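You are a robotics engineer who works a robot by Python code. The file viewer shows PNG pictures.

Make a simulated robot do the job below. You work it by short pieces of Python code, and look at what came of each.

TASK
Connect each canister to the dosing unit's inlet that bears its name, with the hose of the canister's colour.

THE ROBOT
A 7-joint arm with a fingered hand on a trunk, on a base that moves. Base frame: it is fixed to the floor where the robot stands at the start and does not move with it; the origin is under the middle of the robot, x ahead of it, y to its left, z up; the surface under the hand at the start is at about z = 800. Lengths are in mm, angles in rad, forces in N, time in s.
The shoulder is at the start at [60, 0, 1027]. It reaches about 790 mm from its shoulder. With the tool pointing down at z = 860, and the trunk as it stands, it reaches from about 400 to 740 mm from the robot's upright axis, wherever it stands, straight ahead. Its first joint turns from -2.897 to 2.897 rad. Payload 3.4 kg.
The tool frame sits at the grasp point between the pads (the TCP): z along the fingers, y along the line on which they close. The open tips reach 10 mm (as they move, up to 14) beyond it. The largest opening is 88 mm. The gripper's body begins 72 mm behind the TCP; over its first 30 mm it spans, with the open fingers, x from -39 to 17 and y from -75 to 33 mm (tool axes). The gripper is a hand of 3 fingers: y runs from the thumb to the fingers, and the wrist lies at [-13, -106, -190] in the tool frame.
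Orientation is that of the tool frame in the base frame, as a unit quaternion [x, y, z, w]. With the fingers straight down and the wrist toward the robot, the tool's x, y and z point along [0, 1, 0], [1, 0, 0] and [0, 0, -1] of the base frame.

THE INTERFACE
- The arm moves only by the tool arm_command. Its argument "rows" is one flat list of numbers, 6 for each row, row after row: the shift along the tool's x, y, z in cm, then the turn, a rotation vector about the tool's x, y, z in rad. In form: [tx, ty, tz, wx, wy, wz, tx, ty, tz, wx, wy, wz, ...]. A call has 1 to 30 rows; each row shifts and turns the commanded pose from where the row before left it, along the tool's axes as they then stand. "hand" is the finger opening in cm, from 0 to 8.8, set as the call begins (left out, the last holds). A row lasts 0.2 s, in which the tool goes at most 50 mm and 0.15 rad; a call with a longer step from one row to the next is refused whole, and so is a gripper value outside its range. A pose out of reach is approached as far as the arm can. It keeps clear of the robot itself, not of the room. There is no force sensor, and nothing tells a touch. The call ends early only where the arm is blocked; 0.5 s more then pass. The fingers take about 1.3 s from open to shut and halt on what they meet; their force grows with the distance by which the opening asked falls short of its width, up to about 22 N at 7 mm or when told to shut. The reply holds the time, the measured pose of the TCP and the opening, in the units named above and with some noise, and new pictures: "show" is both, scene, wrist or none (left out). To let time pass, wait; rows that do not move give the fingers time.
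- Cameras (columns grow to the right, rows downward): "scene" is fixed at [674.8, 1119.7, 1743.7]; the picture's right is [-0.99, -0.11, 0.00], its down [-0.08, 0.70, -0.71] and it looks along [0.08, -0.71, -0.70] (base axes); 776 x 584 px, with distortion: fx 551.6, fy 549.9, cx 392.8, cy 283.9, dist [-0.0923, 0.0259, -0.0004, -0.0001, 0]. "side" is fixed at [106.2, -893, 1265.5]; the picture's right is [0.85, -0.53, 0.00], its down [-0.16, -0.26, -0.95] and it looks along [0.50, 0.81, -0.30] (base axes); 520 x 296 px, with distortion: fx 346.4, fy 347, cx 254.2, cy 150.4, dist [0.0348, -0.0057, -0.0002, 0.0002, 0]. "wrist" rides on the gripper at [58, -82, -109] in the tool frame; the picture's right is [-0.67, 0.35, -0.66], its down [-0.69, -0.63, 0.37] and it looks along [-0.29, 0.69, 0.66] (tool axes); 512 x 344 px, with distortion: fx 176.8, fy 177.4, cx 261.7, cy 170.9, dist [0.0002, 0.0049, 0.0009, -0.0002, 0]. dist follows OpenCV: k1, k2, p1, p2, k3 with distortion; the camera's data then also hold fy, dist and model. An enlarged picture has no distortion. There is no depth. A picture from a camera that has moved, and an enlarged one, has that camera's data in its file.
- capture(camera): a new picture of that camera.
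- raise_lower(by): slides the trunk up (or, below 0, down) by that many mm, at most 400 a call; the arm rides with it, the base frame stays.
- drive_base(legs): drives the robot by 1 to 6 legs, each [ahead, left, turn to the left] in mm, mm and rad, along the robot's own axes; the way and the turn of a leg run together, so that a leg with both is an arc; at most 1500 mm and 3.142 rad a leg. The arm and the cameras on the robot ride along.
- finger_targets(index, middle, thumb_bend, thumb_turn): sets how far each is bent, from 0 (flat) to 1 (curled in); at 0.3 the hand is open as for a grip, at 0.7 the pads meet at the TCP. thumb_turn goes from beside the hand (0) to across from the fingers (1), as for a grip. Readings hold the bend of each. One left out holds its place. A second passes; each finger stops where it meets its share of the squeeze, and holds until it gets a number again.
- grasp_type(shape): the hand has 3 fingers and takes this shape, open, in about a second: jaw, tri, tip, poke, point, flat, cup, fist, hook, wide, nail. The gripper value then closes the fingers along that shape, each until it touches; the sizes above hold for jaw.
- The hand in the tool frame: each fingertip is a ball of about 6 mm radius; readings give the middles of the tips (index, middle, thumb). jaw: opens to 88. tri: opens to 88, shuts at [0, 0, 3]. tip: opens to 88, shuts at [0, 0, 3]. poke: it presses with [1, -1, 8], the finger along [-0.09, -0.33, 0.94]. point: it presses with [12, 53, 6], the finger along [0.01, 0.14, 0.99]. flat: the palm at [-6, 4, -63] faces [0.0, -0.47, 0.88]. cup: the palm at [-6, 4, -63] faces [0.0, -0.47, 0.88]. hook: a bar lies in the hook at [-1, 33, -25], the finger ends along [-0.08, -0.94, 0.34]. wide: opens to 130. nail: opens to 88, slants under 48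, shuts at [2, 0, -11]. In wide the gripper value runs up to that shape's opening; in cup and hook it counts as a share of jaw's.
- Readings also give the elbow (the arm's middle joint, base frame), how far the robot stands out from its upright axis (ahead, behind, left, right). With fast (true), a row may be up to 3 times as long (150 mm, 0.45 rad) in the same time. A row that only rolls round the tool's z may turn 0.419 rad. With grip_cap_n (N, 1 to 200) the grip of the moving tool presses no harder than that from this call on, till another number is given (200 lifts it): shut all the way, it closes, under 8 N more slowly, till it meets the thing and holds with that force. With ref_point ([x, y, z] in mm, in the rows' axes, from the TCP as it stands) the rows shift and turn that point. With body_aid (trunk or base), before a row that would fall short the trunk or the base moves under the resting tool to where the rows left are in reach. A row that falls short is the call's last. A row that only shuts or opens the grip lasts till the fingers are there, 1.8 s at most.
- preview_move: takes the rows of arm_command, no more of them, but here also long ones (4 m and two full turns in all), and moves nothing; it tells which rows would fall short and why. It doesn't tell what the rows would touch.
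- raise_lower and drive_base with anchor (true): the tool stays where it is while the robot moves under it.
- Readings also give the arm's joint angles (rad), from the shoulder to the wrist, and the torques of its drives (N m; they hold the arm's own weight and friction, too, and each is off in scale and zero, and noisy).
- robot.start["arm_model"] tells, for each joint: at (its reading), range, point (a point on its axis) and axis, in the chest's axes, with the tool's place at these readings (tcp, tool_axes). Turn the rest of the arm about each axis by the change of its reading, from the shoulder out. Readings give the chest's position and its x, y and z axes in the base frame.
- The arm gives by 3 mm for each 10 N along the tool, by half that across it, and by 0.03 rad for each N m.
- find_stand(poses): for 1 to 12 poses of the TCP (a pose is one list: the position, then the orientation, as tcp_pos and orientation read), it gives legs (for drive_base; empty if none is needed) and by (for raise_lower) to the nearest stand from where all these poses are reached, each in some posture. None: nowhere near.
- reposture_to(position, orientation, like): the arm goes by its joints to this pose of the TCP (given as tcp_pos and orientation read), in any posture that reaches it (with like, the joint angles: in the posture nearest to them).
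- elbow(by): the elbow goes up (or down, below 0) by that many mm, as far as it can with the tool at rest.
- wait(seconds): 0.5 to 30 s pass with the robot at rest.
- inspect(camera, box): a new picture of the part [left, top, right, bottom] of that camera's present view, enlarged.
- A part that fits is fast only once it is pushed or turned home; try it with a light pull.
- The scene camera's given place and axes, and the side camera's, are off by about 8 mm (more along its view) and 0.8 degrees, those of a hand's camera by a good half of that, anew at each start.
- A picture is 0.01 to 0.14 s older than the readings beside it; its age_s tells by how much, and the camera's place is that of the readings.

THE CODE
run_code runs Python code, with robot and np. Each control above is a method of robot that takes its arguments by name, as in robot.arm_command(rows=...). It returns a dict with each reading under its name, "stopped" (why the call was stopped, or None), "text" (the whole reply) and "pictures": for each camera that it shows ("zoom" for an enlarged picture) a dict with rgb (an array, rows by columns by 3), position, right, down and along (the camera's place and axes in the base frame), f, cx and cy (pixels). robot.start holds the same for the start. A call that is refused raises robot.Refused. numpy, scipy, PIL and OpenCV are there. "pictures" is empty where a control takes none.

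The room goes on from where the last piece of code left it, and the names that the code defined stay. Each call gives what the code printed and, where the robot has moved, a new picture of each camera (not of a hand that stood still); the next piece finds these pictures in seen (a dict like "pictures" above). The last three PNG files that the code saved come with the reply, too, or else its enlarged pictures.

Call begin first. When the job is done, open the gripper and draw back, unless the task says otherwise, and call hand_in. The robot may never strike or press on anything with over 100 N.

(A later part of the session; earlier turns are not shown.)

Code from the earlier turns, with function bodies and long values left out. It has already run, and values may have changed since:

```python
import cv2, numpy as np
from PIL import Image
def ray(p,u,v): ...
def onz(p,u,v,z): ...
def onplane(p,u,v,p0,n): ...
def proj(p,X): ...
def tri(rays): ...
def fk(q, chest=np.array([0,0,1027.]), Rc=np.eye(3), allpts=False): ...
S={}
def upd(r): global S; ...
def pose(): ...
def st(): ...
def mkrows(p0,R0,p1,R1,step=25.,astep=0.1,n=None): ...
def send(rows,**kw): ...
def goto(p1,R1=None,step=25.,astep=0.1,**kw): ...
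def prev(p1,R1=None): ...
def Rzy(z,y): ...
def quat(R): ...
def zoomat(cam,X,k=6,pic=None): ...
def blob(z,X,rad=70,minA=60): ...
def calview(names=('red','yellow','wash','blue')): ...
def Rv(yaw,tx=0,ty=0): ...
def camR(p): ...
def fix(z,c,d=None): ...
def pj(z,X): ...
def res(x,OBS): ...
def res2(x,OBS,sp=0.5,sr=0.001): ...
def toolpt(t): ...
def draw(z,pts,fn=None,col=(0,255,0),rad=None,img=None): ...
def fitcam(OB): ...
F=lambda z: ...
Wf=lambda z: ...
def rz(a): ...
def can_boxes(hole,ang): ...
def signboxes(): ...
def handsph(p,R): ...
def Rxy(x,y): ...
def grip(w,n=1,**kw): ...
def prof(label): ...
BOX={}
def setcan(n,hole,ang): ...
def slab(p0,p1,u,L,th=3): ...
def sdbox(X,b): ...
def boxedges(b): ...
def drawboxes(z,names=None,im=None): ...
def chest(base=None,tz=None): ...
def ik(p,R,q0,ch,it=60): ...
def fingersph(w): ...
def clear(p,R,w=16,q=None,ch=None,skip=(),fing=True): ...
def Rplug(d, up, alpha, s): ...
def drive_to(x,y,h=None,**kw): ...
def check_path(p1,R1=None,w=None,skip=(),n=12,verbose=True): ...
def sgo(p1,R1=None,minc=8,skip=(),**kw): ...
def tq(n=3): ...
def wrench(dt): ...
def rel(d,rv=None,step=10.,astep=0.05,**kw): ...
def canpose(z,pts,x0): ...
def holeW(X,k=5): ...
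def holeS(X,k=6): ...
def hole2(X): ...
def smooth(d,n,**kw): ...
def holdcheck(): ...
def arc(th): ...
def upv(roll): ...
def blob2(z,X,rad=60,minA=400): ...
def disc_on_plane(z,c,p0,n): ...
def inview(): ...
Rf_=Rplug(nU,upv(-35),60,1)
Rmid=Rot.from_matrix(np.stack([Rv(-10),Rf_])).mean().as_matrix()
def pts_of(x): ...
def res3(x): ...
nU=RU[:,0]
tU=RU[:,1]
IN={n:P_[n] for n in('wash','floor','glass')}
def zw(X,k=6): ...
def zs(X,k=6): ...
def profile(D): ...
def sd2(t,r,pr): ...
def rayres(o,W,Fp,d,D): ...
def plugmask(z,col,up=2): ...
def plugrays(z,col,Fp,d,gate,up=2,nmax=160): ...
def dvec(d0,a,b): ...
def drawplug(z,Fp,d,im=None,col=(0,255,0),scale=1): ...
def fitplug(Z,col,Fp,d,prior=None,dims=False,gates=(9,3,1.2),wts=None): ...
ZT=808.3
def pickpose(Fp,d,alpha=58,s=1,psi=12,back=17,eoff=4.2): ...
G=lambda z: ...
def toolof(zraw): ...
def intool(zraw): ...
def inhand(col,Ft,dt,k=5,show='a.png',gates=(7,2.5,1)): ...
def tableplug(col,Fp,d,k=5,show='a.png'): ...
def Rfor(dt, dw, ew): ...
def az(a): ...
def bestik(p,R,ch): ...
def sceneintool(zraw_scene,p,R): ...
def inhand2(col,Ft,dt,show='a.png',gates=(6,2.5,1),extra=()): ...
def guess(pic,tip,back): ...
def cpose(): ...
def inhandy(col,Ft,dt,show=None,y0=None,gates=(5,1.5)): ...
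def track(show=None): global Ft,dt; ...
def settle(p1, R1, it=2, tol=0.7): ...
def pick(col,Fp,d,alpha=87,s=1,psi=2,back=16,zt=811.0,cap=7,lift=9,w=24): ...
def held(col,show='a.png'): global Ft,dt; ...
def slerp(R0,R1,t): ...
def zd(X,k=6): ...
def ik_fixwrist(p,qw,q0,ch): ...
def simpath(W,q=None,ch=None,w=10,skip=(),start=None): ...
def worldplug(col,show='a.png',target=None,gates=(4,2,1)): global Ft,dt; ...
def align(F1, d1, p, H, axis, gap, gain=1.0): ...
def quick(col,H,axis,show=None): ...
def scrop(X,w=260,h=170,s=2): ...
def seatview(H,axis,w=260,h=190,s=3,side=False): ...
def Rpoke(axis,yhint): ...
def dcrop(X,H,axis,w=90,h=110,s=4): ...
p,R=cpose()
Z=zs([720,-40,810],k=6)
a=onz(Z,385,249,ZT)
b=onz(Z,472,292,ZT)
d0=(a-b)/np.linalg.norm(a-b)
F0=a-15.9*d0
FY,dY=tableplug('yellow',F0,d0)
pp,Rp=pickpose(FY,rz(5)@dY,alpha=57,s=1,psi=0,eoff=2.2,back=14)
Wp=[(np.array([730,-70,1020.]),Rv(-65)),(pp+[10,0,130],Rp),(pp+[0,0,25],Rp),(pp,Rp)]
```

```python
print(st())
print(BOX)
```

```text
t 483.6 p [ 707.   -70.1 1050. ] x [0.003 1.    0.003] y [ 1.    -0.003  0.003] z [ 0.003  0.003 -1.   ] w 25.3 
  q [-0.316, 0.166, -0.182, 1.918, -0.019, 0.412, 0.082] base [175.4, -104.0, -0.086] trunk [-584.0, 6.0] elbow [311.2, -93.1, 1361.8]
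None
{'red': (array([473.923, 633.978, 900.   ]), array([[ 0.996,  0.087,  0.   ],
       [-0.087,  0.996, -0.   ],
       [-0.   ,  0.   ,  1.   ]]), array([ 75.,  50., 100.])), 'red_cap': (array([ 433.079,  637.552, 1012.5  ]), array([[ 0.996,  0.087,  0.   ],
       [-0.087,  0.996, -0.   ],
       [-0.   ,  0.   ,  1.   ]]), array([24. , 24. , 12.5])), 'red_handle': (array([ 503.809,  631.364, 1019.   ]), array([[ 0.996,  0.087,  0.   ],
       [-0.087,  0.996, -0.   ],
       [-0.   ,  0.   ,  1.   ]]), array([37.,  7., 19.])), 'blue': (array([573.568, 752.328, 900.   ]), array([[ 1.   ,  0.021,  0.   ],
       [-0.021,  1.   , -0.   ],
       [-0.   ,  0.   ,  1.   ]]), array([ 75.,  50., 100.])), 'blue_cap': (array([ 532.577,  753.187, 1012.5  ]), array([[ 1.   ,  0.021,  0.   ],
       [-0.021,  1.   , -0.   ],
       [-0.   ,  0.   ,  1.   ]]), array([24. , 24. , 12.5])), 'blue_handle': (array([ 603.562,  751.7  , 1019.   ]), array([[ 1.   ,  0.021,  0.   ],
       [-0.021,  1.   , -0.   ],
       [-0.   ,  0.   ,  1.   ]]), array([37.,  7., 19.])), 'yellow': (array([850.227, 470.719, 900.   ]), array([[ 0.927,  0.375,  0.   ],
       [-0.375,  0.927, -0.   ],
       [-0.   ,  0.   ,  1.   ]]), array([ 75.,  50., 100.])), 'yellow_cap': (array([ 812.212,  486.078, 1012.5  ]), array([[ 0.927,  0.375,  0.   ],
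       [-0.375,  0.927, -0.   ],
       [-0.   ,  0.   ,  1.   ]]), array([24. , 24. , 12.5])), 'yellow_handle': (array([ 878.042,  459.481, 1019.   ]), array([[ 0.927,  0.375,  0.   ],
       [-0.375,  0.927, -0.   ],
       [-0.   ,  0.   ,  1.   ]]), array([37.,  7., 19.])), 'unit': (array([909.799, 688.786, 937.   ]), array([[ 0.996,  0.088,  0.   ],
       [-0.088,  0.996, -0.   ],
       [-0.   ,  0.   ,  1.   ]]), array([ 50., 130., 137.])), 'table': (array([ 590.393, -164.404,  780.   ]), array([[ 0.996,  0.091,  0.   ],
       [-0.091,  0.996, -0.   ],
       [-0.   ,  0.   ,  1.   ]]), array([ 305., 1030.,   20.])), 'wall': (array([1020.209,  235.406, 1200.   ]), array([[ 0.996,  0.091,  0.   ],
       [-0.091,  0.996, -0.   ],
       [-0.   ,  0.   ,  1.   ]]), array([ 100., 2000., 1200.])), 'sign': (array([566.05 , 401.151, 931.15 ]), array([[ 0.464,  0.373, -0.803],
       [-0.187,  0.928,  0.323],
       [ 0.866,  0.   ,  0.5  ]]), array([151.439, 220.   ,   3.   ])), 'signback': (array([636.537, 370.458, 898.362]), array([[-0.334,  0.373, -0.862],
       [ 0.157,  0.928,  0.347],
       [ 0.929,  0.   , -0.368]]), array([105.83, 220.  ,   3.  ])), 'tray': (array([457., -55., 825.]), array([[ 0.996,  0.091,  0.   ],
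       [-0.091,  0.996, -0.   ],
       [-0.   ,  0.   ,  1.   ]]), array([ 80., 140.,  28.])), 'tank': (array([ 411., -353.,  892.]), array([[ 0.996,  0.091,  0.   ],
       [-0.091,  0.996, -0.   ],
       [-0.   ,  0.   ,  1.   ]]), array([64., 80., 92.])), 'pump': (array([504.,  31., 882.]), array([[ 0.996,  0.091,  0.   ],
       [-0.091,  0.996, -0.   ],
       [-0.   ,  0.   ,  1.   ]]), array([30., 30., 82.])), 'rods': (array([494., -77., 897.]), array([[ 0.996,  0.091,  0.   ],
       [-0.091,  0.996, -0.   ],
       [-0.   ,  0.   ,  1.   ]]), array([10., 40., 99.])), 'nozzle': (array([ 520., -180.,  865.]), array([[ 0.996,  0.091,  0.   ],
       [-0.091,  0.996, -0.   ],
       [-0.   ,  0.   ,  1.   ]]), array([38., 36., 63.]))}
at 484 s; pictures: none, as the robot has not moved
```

```python
from PIL import Image
r1=robot.capture(camera='scene'); r2=robot.capture(camera='wrist'); r3=robot.capture(camera='side')
Image.fromarray(r1['pictures']['scene']['rgb']).resize((1552,1168),Image.LANCZOS).save('a.png')
Image.fromarray(r2['pictures']['wrist']['rgb']).resize((1024,688),Image.LANCZOS).save('b.png')
Image.fromarray(r3['pictures']['side']['rgb']).resize((1040,592),Image.LANCZOS).save('c.png')
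```

```text
at 484 s; pictures: a.png, b.png, c.png
```

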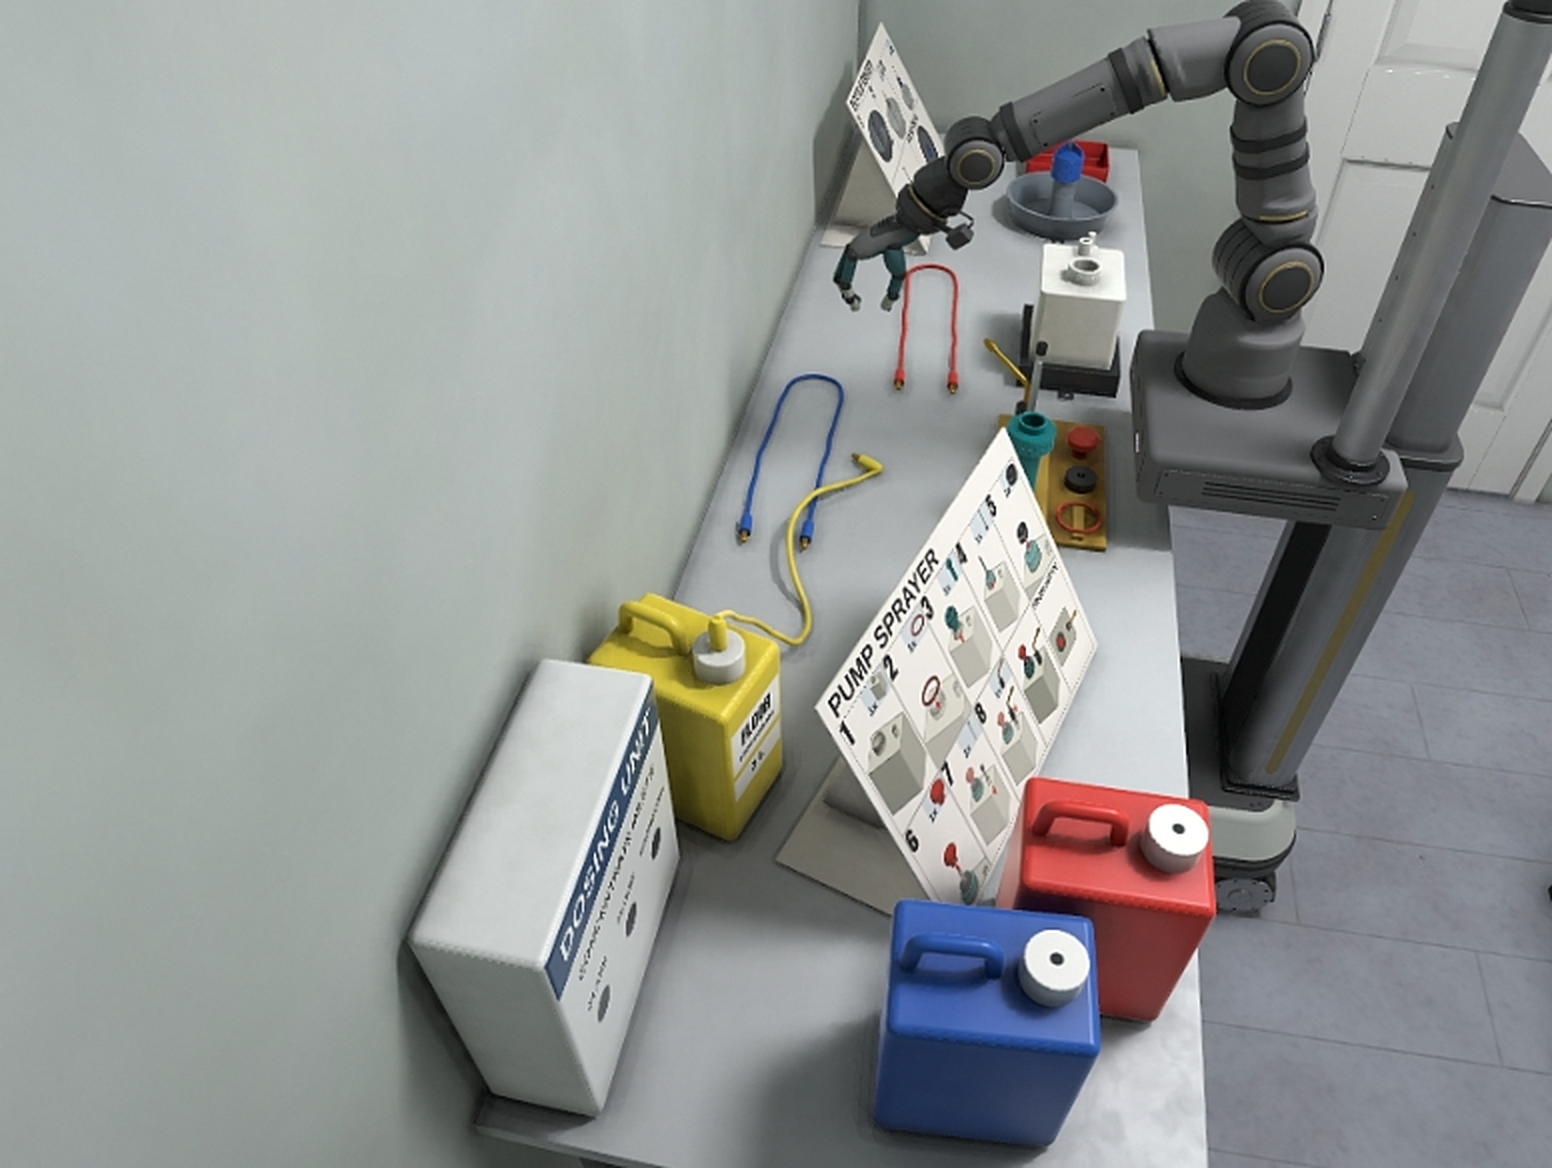

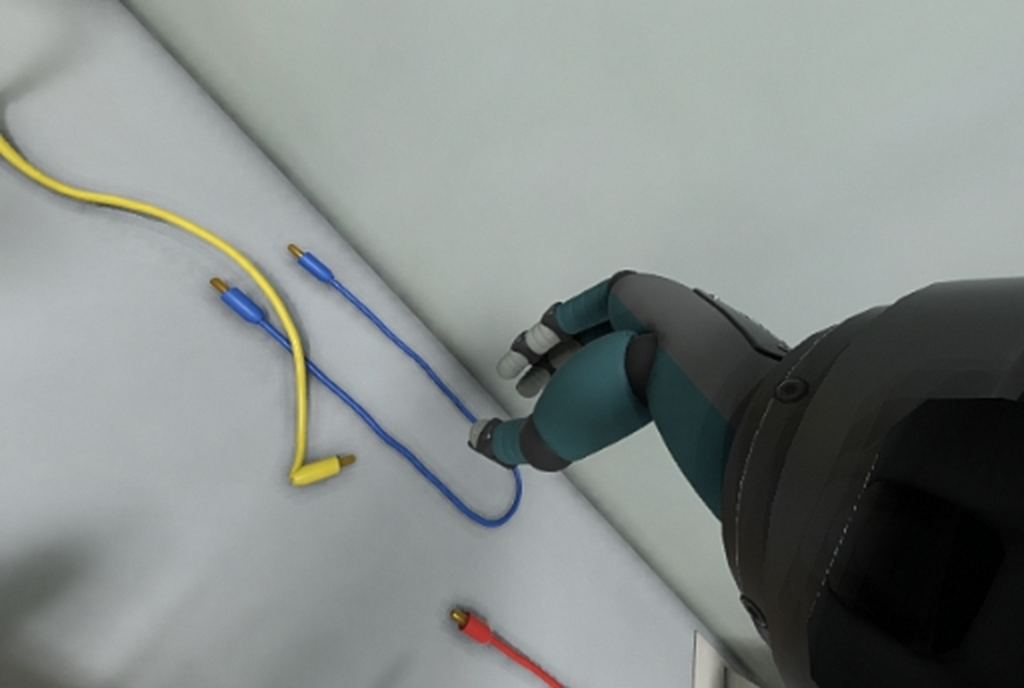

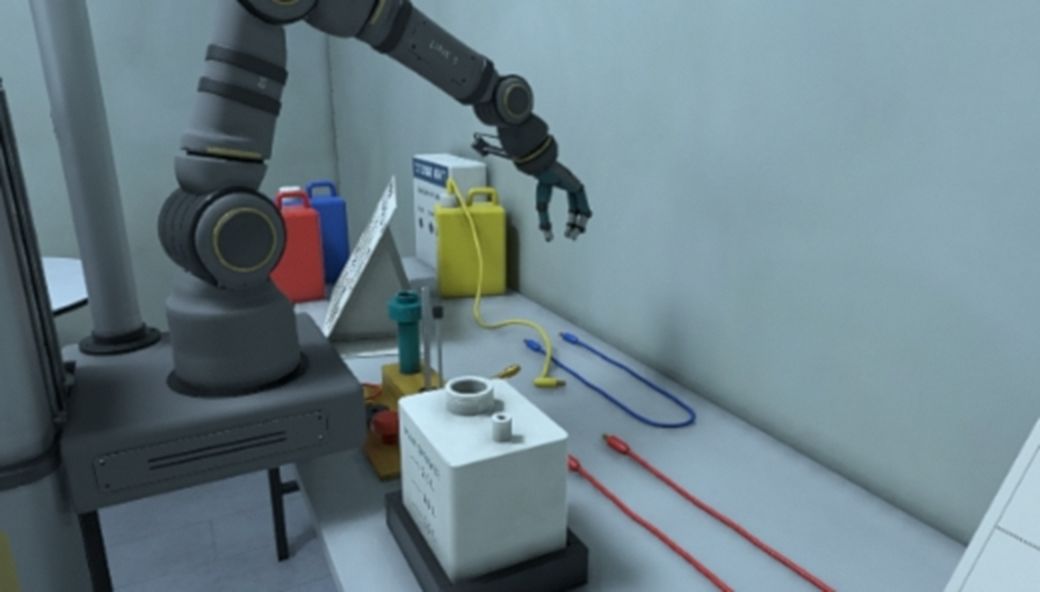

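```python
print([np.round(w[0]) for w in Wp])
r=upd(robot.grasp_type(shape='tip')); grip(26,n=3); print(S['fingertips'],S['width'])
q=simpath(Wp,w=26)
```

```text
[array([ 730.,  -70., 1020.]), array([706., -58., 941.]), array([696., -58., 836.]), array([696., -58., 811.])]
[[-0.6, 18.9, 4.6], [-7.9, -2.5, -40.0], [0.4, -19.7, 4.0]] 23.8
[ 730.  -70. 1020.] [-0.75  0.58 -0.52  1.51 -0.42  1.01  1.58] elbow [ 381.  -14. 1312.] (129, 'wall', 'f9') 0.0
[706. -58. 941.] [-1.01  0.94 -0.72  1.48 -0.26  1.15  2.82] elbow [ 391.   63. 1243.] (73, 'sign', 'fore0.8') 0.001
[696. -58. 836.] [-0.97  1.18 -0.63  1.44 -0.2   1.01  2.95] elbow [ 412.   78. 1185.] (22, 'table', 'f1') 0.0
[696. -58. 811.] [-0.96  1.25 -0.62  1.39 -0.19  0.99  2.97] elbow [ 418.   79. 1167.] (-3, 'table', 'f1') 0.0
at 486 s; pictures: scene, wrist, side
```

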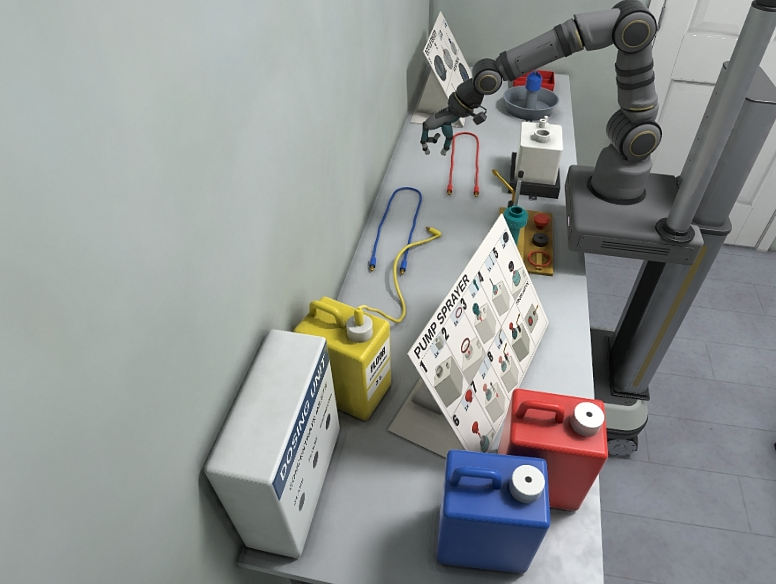

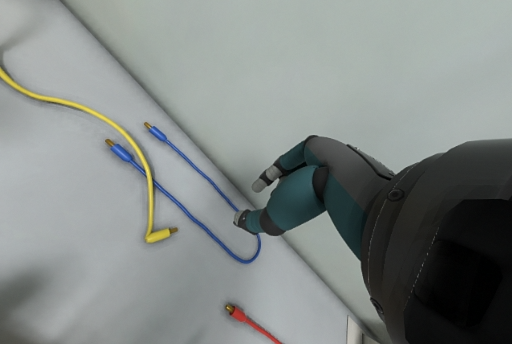

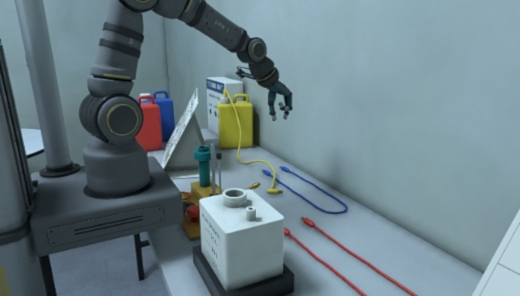

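```python
for p_,R_ in Wp[:3]:
    sgo(p_,R_,minc=8); st()
FY,dY=tableplug('yellow',FY,dY)
print(S['fingertips'])
```

```text
path clearance (129, 'wall', 'f9', np.float64(0.92)) ik 0.0001 [-0.75  0.58 -0.52  1.51 -0.42  1.02  1.58]
t 489.3 p [ 730.6  -69.  1020.6] x [0.905 0.425 0.002] y [ 0.425 -0.905  0.   ] z [ 0.002  0.    -1.   ] w 23.7 
  q [-0.745, 0.579, -0.517, 1.506, -0.422, 1.016, 1.576] base [175.4, -104.0, -0.086] trunk [-584.0, 6.0] elbow [380.0, -14.5, 1312.4]
path clearance (74, 'sign', 'fore0.8', np.float64(1.0)) ik 0.0 [-1.01  0.94 -0.71  1.48 -0.26  1.16  2.83]
t 492.7 p [705.1 -57.7 941.3] x [ 0.715 -0.438  0.545] y [-0.525 -0.851  0.003] z [ 0.462 -0.288 -0.839] w 23.7 
  q [-1.005, 0.948, -0.712, 1.466, -0.253, 1.166, 2.826] base [175.4, -104.0, -0.086] trunk [-584.0, 6.0] elbow [391.2, 59.1, 1244.0]
path clearance (22, 'table', 'f1', np.float64(1.0)) ik 0.0005 [-0.98  1.17 -0.63  1.44 -0.2   1.01  2.95]
t 494.3 p [697.1 -59.6 834.9] x [ 0.719 -0.436  0.541] y [-0.518 -0.856 -0.002] z [ 0.464 -0.279 -0.841] w 23.7 
  q [-1.052, 1.244, -0.764, 1.438, -0.028, 0.997, 2.84] base [175.4, -104.0, -0.086] trunk [-584.0, 6.0] elbow [401.5, 91.0, 1176.2]
plug [709.428 -65.019 808.301] [ 0.798 -0.603 -0.   ] {'n': [140], 'med': [0.08]}
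[[-0.6, 18.9, 4.6], [-8.3, -2.8, -39.4], [0.4, -19.7, 4.0]]
at 494 s; pictures: scene, wrist, side, a.png
```

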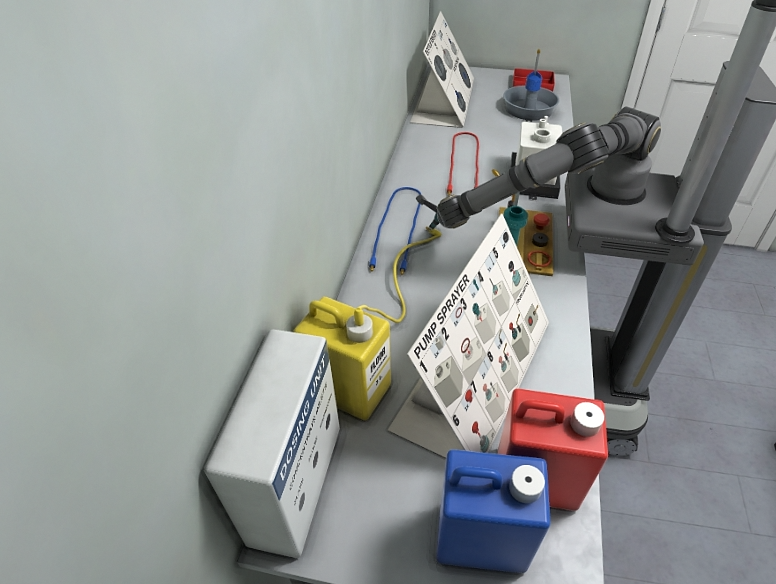

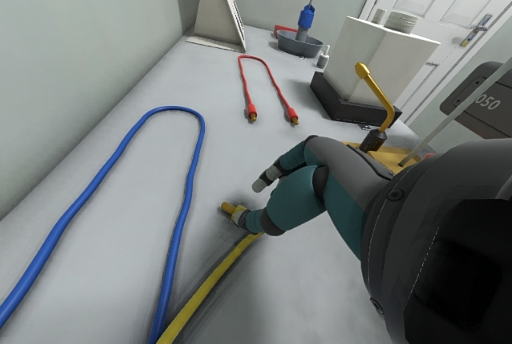

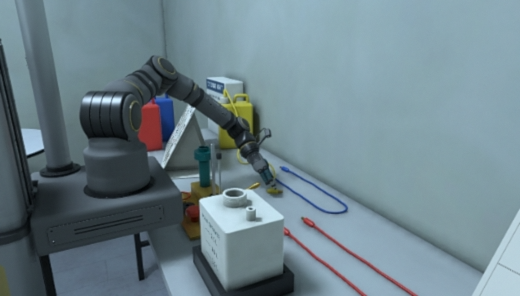

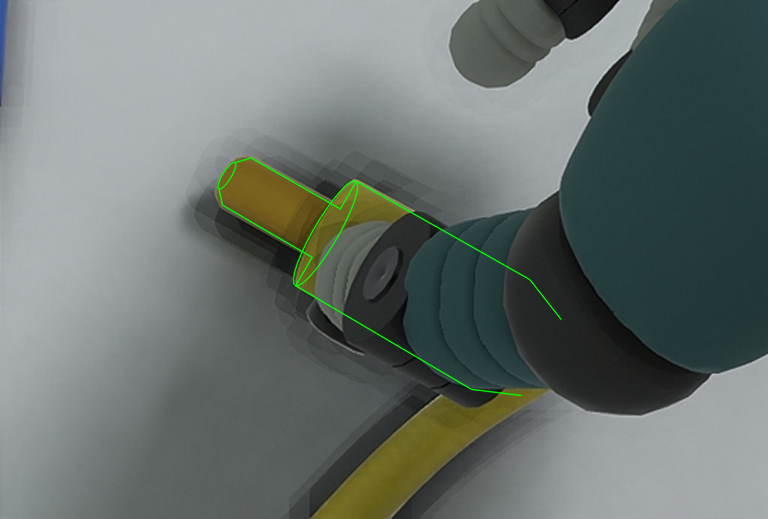

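```python
Ft,dt=pick('yellow',FY,dY,alpha=57,s=1,psi=0,back=15,zt=811.0,cap=7,lift=9,w=26)
Ft,dt=held('yellow')
st()
```

```text
plug [709.336 -63.926 808.3  ] [ 0.805 -0.593  0.   ] {'n': [200], 'med': [0.05]}
at [ 0.292 -1.876  0.11 ]
closed [ 0.348 -1.92  -0.134] 10.0 [[-0.3, 10.4, 4.0], [-7.5, -2.2, -45.3], [1.1, -13.6, 3.4]]
expected [ 9.952 -1.487  9.569] [ 0.837 -0.011  0.547]
lifted 9.9 [[-0.3, 10.4, 4.0], [-7.5, -2.2, -45.3], [1.1, -13.6, 3.4]]
t 500.3 face [10.541 -1.592 10.339] dir [ 0.831 -0.016  0.556] z0 3.28 w 9.9 [[-0.3, 10.4, 4.0], [-7.5, -2.2, -45.3], [1.1, -13.6, 3.4]] {'n': [193], 'med': [0.09]}
t 500.3 p [699.3 -56.6 819.1] x [ 0.668 -0.503  0.548] y [-0.602 -0.799  0.001] z [ 0.437 -0.33  -0.837] w 9.9 
  q [-0.998, 1.328, -0.745, 1.293, 0.019, 1.11, 2.906] base [175.4, -104.0, -0.086] trunk [-584.0, 6.0] elbow [414.8, 83.9, 1150.0]
at 500 s; pictures: scene, wrist, side, a.png
```

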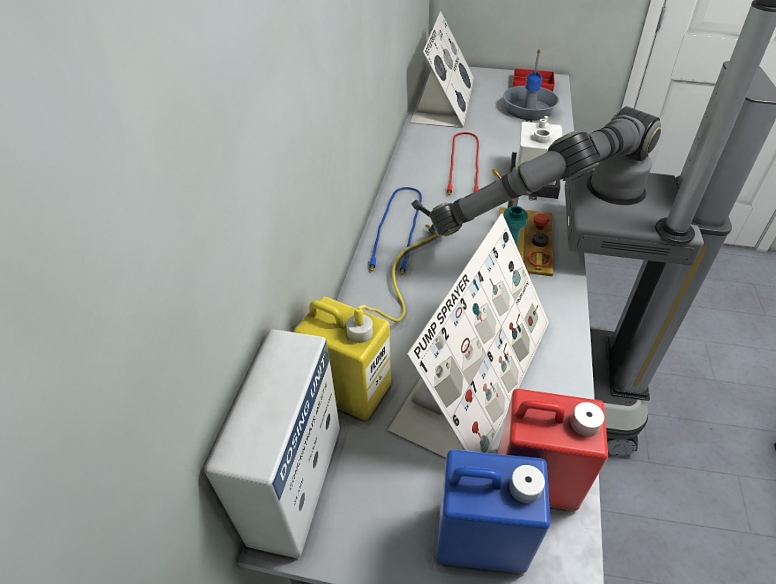

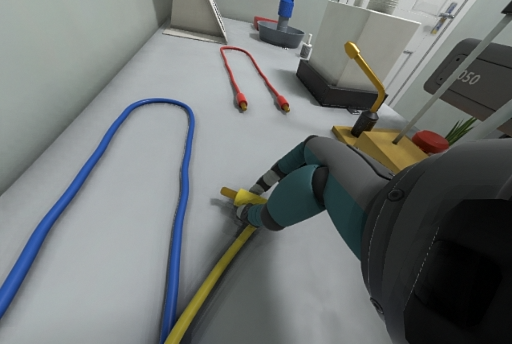

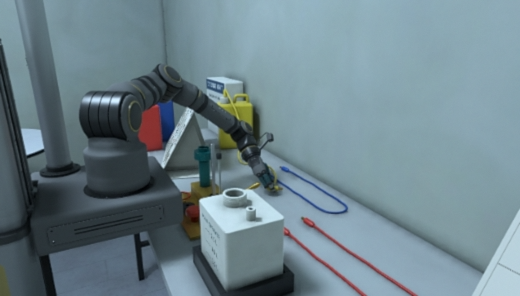

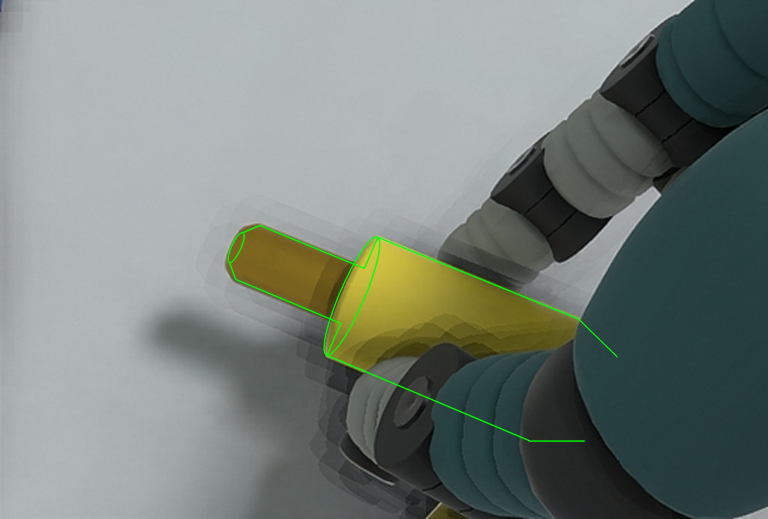

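```python
smooth(np.array([5,10,50.]),6); Ft,dt=held('yellow',show=None)
smooth(np.array([25,15,80.]),8); Ft,dt=held('yellow'); st()
```

```text
t 501.9 face [10.55  -1.636 10.176] dir [ 0.837 -0.019  0.547] z0 3.27 w 9.9 [[-0.3, 10.4, 4.0], [-7.5, -2.2, -45.3], [1.1, -13.6, 3.4]] {'n': [194], 'med': [0.1]}
t 503.9 face [10.548 -1.648 10.141] dir [ 0.837 -0.019  0.547] z0 3.24 w 9.9 [[-0.3, 10.4, 4.0], [-7.5, -2.2, -45.3], [1.1, -13.6, 3.4]] {'n': [193], 'med': [0.12]}
t 503.9 p [728.3 -32.3 949.3] x [ 0.668 -0.503  0.548] y [-0.602 -0.799  0.001] z [ 0.437 -0.33  -0.837] w 9.9 
  q [-0.995, 1.129, -0.833, 1.168, -0.042, 1.372, 2.763] base [175.4, -104.0, -0.086] trunk [-584.0, 6.0] elbow [409.2, 73.6, 1200.2]
at 504 s; pictures: scene, wrist, side, a.png
```

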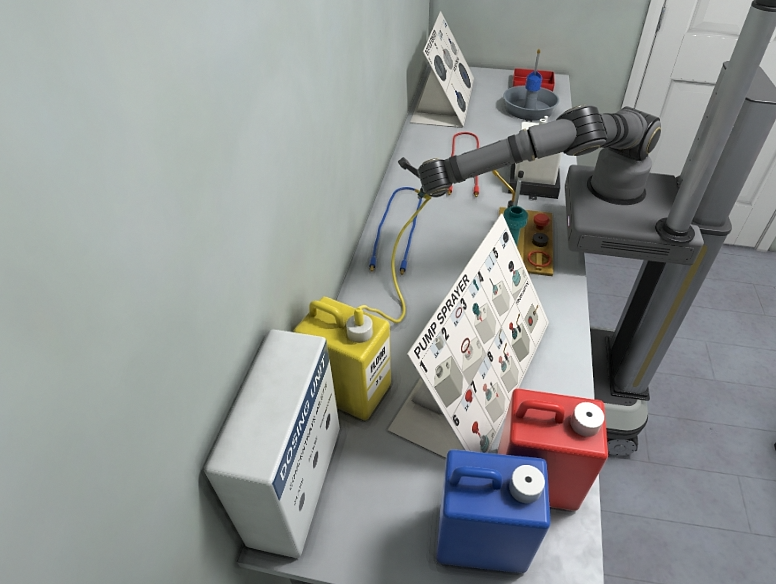

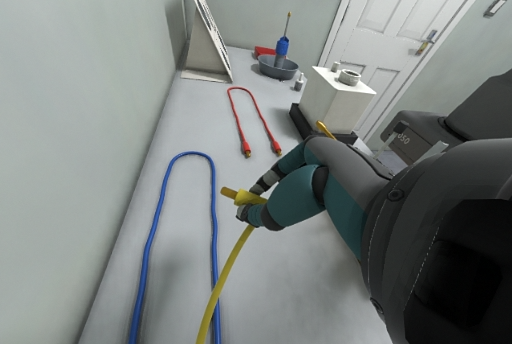

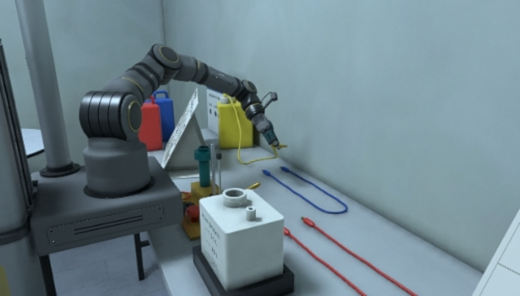

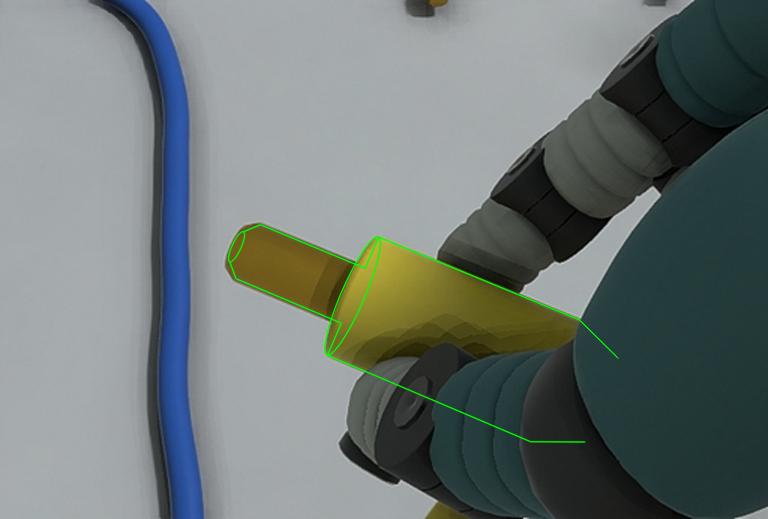

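```python
print(np.round(Rmid,2)); print(np.round(Rf_,2)); print(IN,tU,nU)
print(S['chest position'])
Rfl=Rfor(dt,nU,upv(-35)); print(np.round(Rfl,2))
q=simpath([(np.array([760,20,1110.]),Rmid),(np.array([780,40,1110.]),Rmid)])
ch2=chest((180,515,-0.09),S['chest position'][2])
# tool after riding
p_=np.array([780,40,1110.])+np.array([180-175.4,515+104,0])
for by in (0,100,200,300,400,515):
    chb=chest((178,by,-0.088),S['chest position'][2]); print(by,clear(np.array([780,40+by+104,1110.]),Rmid,w=10,q=q,ch=chb))
tcp=lambda gap,R_,H: H-gap*nU-R_@(Ft+15.9*dt)
q2=simpath([(np.array([775,690,1110.]),Rmid),(tcp(45,Rfl,IN['floor'])+[0,0,120],Rfl),(tcp(30,Rfl,IN['floor']),Rfl),(tcp(-11,Rfl,IN['floor']),Rfl)],q=q,ch=ch2,start=(p_,Rmid))
print(clear(tcp(-11,Rfl,IN['floor']),Rfl,w=10,q=q2,ch=ch2))
```

```text
[[ 0.79  0.59  0.18]
 [ 0.5  -0.78  0.37]
 [ 0.36 -0.21 -0.91]]
[[ 0.84 -0.07  0.54]
 [-0.36 -0.82  0.45]
 [ 0.41 -0.57 -0.71]]
{'wash': array([853.378, 618.5  , 908.795]), 'floor': array([859.994, 693.198, 908.795]), 'glass': array([866.611, 767.895, 908.795])} [0.088 0.996 0.   ] [ 0.996 -0.088 -0.   ]
[178.5, -99.9, 1110.7]
[[ 0.8  -0.09  0.59]
 [-0.4  -0.81  0.43]
 [ 0.44 -0.58 -0.69]]
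[ 760.   20. 1110.] [-0.84  0.42 -0.59  1.45 -0.09  0.87  1.39] elbow [ 348.  -28. 1337.] (73, 'sign', 'fore0.6') 0.0
[ 780.   40. 1110.] [-0.8   0.53 -0.57  1.3  -0.05  0.93  1.39] elbow [ 368.  -16. 1322.] (94, 'wall', 'f6') 0.0
0 [(104, 'wall', 'f6'), (197, 'sign', 'h3'), (218, 'pump', 'upper')]
100 [(113, 'wall', 'f6'), (168, 'sign', 'h6'), (205, 'yellow', 'f2')]
200 [(122, 'wall', 'f6'), (134, 'sign', 'f5'), (134, 'yellow', 'f2')]
300 [(80, 'yellow_cap', 'f1'), (84, 'yellow_handle', 'f0'), (97, 'yellow', 'f1')]
400 [(65, 'unit', 'f0'), (70, 'sign', 'f2'), (75, 'yellow_cap', 'f1')]
515 [(67, 'unit', 'f0'), (88, 'sign', 'f7'), (131, 'yellow_cap', 'f7')]
[ 775.  690. 1110.] [-0.87  0.56 -0.56  1.25 -0.07  0.97  1.47] elbow [ 369.  611. 1317.] (64, 'unit', 'f0') 0.001
[ 785.  697. 1030.] [-0.97  0.7  -0.68  1.37  0.16  0.84  2.34] elbow [ 377.  641. 1293.] (52, 'sign', 'h0') 0.001
[800. 696. 910.] [-0.89  0.95 -0.59  1.36  0.24  0.61  2.35] elbow [ 413.  659. 1240.] (39, 'blue_handle', 'h5') 0.0
[841. 692. 910.] [-0.77  1.08 -0.56  1.09  0.26  0.72  2.33] elbow [ 441.  648. 1208.] (7, 'unit', 'h7') 0.0
[(7, 'unit', 'h7'), (61, 'blue_handle', 'fore0.8'), (76, 'blue', 'h4')]
at 504 s; pictures: none, as the robot has not moved
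```

```python
sgo(np.array([750,0,1100.]),Rmid,step=15,astep=0.06); Ft,dt=held('yellow',show=None)
sgo(np.array([778,40,1110.]),Rmid,step=12); Ft,dt=held('yellow',show=None); st()
```

```text
path clearance (75, 'sign', 'fore0.6', np.float64(0.08)) ik 0.0001 [-0.84  0.36 -0.61  1.55 -0.11  0.81  1.37]
t 509.0 face [10.98  -1.636  9.501] dir [ 0.873 -0.017  0.487] z0 3.38 w 9.9 [[-0.3, 10.4, 4.0], [-7.5, -2.2, -45.3], [1.1, -13.6, 3.4]] {'n': [193], 'med': [0.11]}
path clearance (96, 'wall', 'f6', np.float64(1.0)) ik 0.0003 [-0.81  0.52 -0.57  1.31 -0.05  0.92  1.4 ]
t 510.2 face [11.026 -1.646  9.434] dir [ 0.875 -0.017  0.485] z0 3.32 w 9.9 [[-0.3, 10.4, 4.0], [-7.5, -2.2, -45.3], [1.1, -13.6, 3.4]] {'n': [192], 'med': [0.11]}
t 510.2 p [ 776.6   38.9 1110.2] x [0.794 0.49  0.36 ] y [ 0.581 -0.785 -0.212] z [ 0.178  0.378 -0.909] w 9.9 
  q [-0.803, 0.517, -0.564, 1.306, -0.045, 0.929, 1.395] base [175.4, -104.0, -0.086] trunk [-584.0, 6.0] elbow [367.5, -19.6, 1324.9]
at 510 s; pictures: scene, wrist, side, 1039_zoom.png, 1043_zoom.png
```

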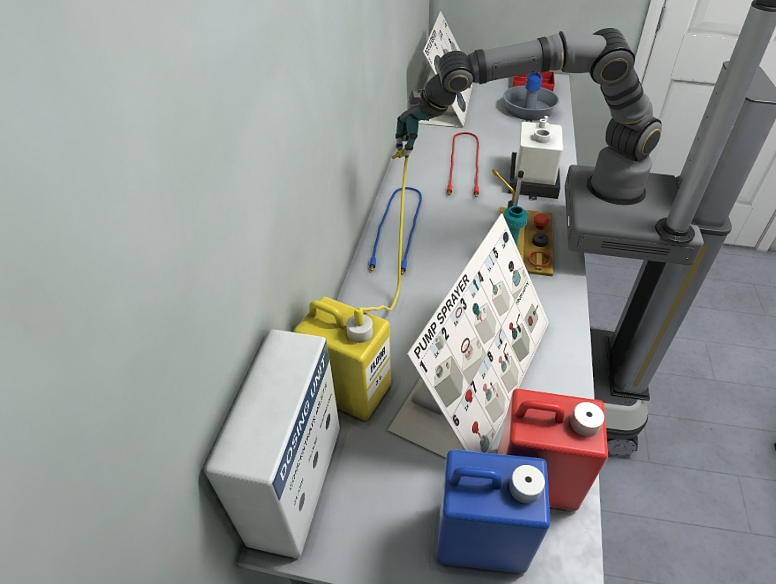

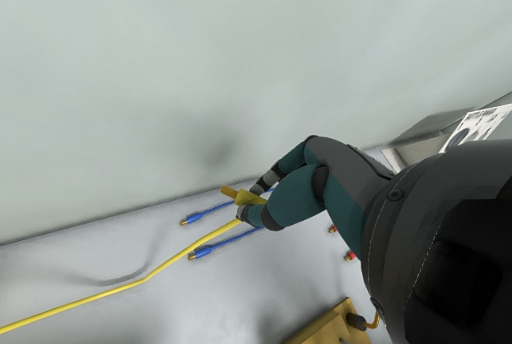

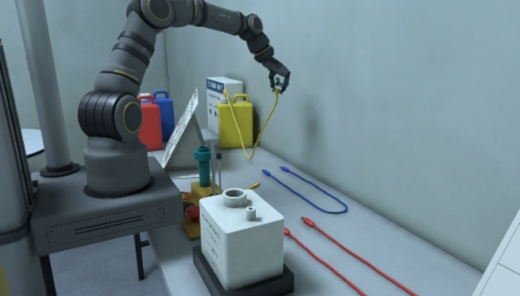

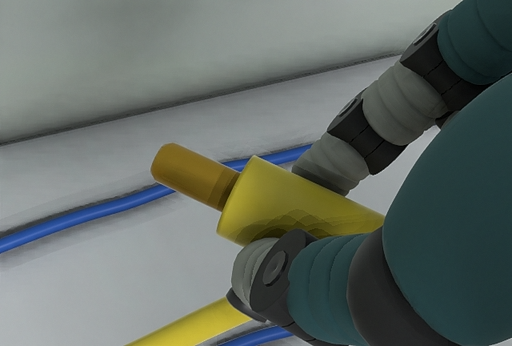

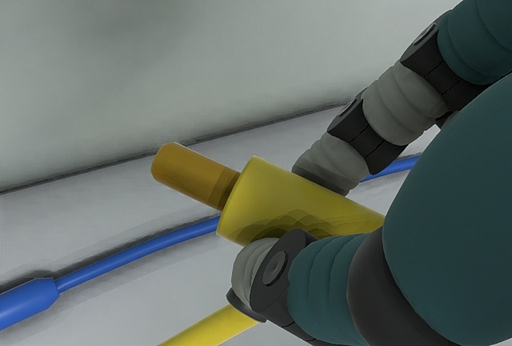

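```python
grip(0,n=3,grip_cap_n=10); Ft,dt=held('yellow',show=None)
drive_to(178,150,-0.088); Ft,dt=held('yellow',show=None); st()
pass
```

```text
t 511.0 face [11.26  -1.676  9.019] dir [ 0.874 -0.018  0.485] z0 2.77 w 10.0 [[-0.3, 10.4, 4.0], [-7.1, -1.6, -46.1], [0.4, -12.9, 2.8]] {'n': [194], 'med': [0.11]}
base [178.7, 157.2, -0.085] tcp [782.5, 294.9, 1112.3]
t 513.2 face [11.112 -1.775  9.185] dir [ 0.845 -0.023  0.535] z0 2.15 w 10.5 [[-0.3, 10.4, 4.0], [-7.1, -1.6, -46.1], [0.4, -12.9, 2.8]] {'n': [194], 'med': [0.12]}
t 513.2 p [ 782.5  294.9 1112.3] x [0.795 0.49  0.357] y [ 0.58  -0.787 -0.212] z [ 0.177  0.375 -0.91 ] w 10.5 
  q [-0.805, 0.518, -0.564, 1.304, -0.049, 0.93, 1.395] base [178.7, 157.2, -0.085] trunk [-584.0, 6.0] elbow [369.9, 238.3, 1323.7]
at 513 s; pictures: scene, wrist, side, 1047_zoom.png, 1050_zoom.png
```

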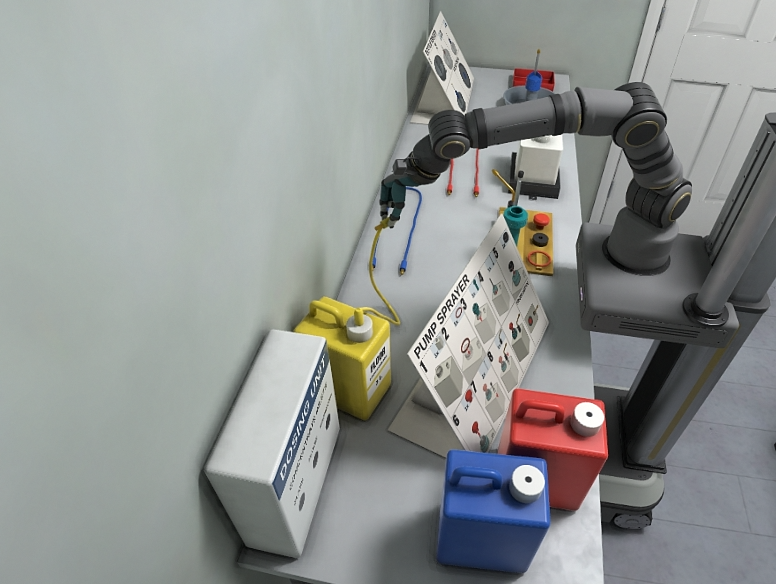

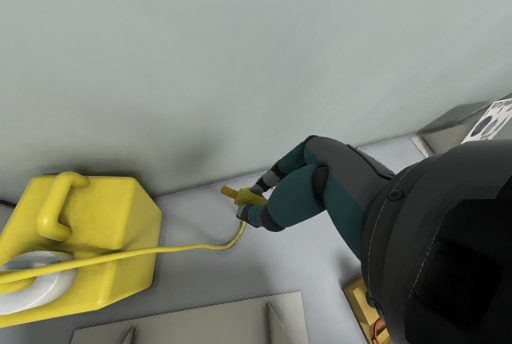

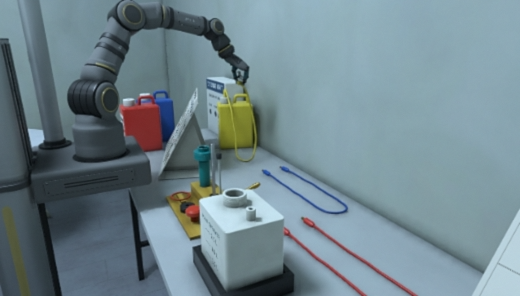

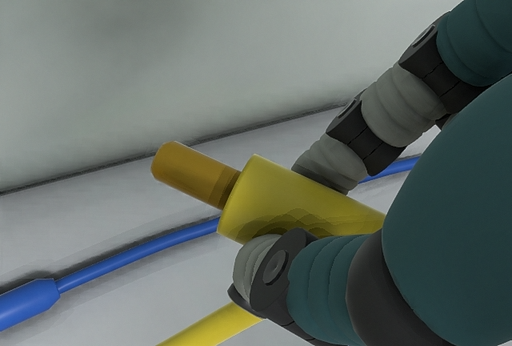

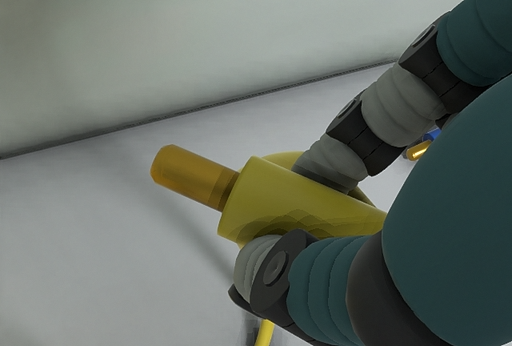

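```python
sgo(np.array([742,300,1115.]),Rmid,step=10)
drive_to(178,340,-0.088); Ft,dt=held('yellow',show=None); st()
pic=robot.capture(camera='scene')['pictures']['scene']
Image.fromarray(pic['rgb'][180:440,250:560]).resize((1240,1040),Image.LANCZOS).save('a.png')
```

```text
path clearance (118, 'wall', 'f6', np.float64(0.08)) ik 0.0002 [-0.94  0.36 -0.61  1.51 -0.16  0.89  1.48]
base [181.8, 342.9, -0.095] tcp [741.8, 476.0, 1113.8]
t 516.2 face [12.783 -1.468  9.742] dir [0.869 0.    0.495] z0 2.45 w 10.5 [[-0.3, 10.4, 4.0], [-7.1, -1.6, -46.1], [0.4, -12.9, 2.8]] {'n': [81], 'med': [0.25]}
t 516.2 p [ 741.8  476.  1113.8] x [0.793 0.492 0.359] y [ 0.581 -0.788 -0.205] z [ 0.183  0.371 -0.91 ] w 10.5 
  q [-0.937, 0.361, -0.604, 1.513, -0.164, 0.885, 1.487] base [181.8, 342.9, -0.095] trunk [-584.0, 6.0] elbow [334.9, 410.6, 1345.4]
at 517 s; pictures: scene, wrist, side, a.png
```

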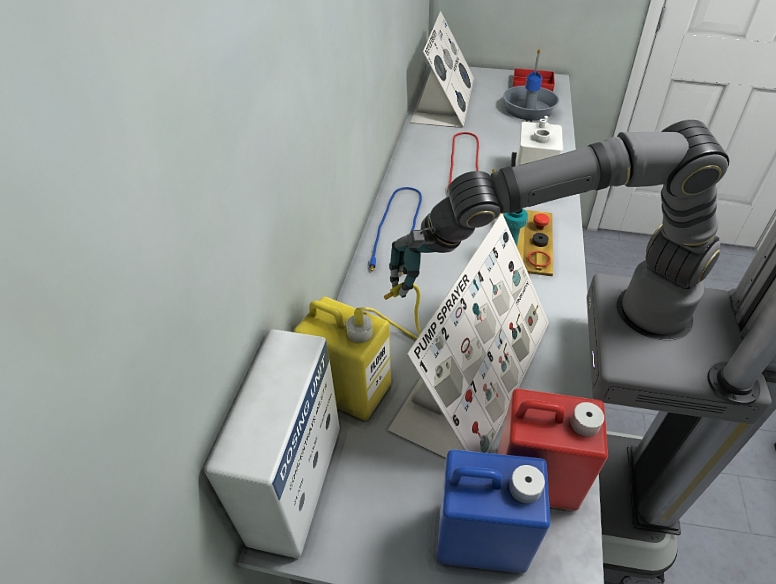

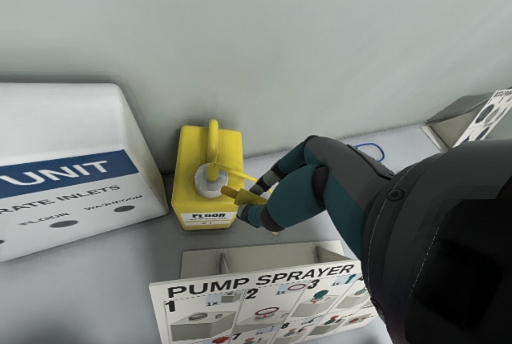

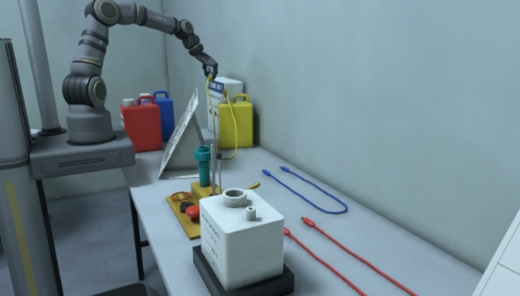

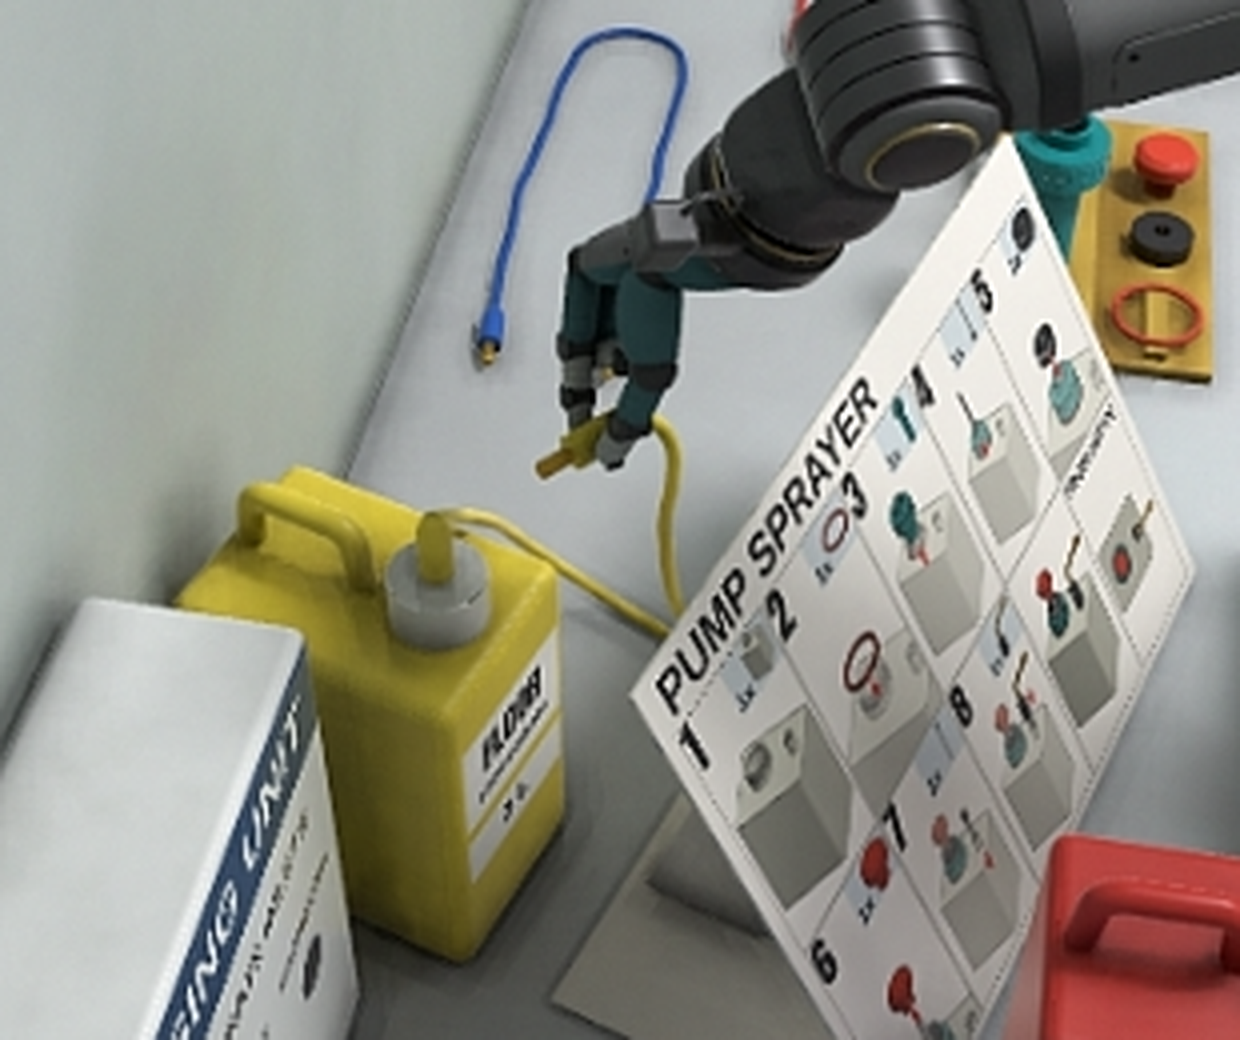

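```python
sgo(np.array([778,505,1115.]),Rmid,step=10)
drive_to(180,515,-0.09); Ft=np.array([11.1,-1.75,9.2]);dt=np.array([.85,-.02,.526]); Ft,dt=held('yellow',show='b.png'); st()
pic=robot.capture(camera='scene')['pictures']['scene']
Image.fromarray(pic['rgb'][240:560,200:560]).resize((1080,960),Image.LANCZOS).save('a.png')
```

```text
path clearance (66, 'sign', 'f2', np.float64(0.08)) ik 0.0003 [-0.86  0.54 -0.55  1.25 -0.07  0.97  1.45]
base [177.0, 510.0, -0.092] tcp [772.7, 680.9, 1116.4]
t 520.4 face [11.075 -1.759  8.996] dir [ 0.85  -0.02   0.527] z0 2.13 w 10.5 [[-0.3, 10.4, 4.0], [-7.1, -1.6, -46.1], [0.4, -12.9, 2.8]] {'n': [191], 'med': [0.1]}
t 520.4 p [ 772.7  680.9 1116.4] x [0.787 0.503 0.356] y [ 0.59  -0.782 -0.202] z [ 0.177  0.369 -0.912] w 10.5 
  q [-0.85, 0.546, -0.552, 1.243, -0.072, 0.977, 1.447] base [177.0, 510.0, -0.092] trunk [-584.0, 6.0] elbow [364.9, 604.5, 1319.5]
at 521 s; pictures: scene, wrist, side, b.png, a.png
```

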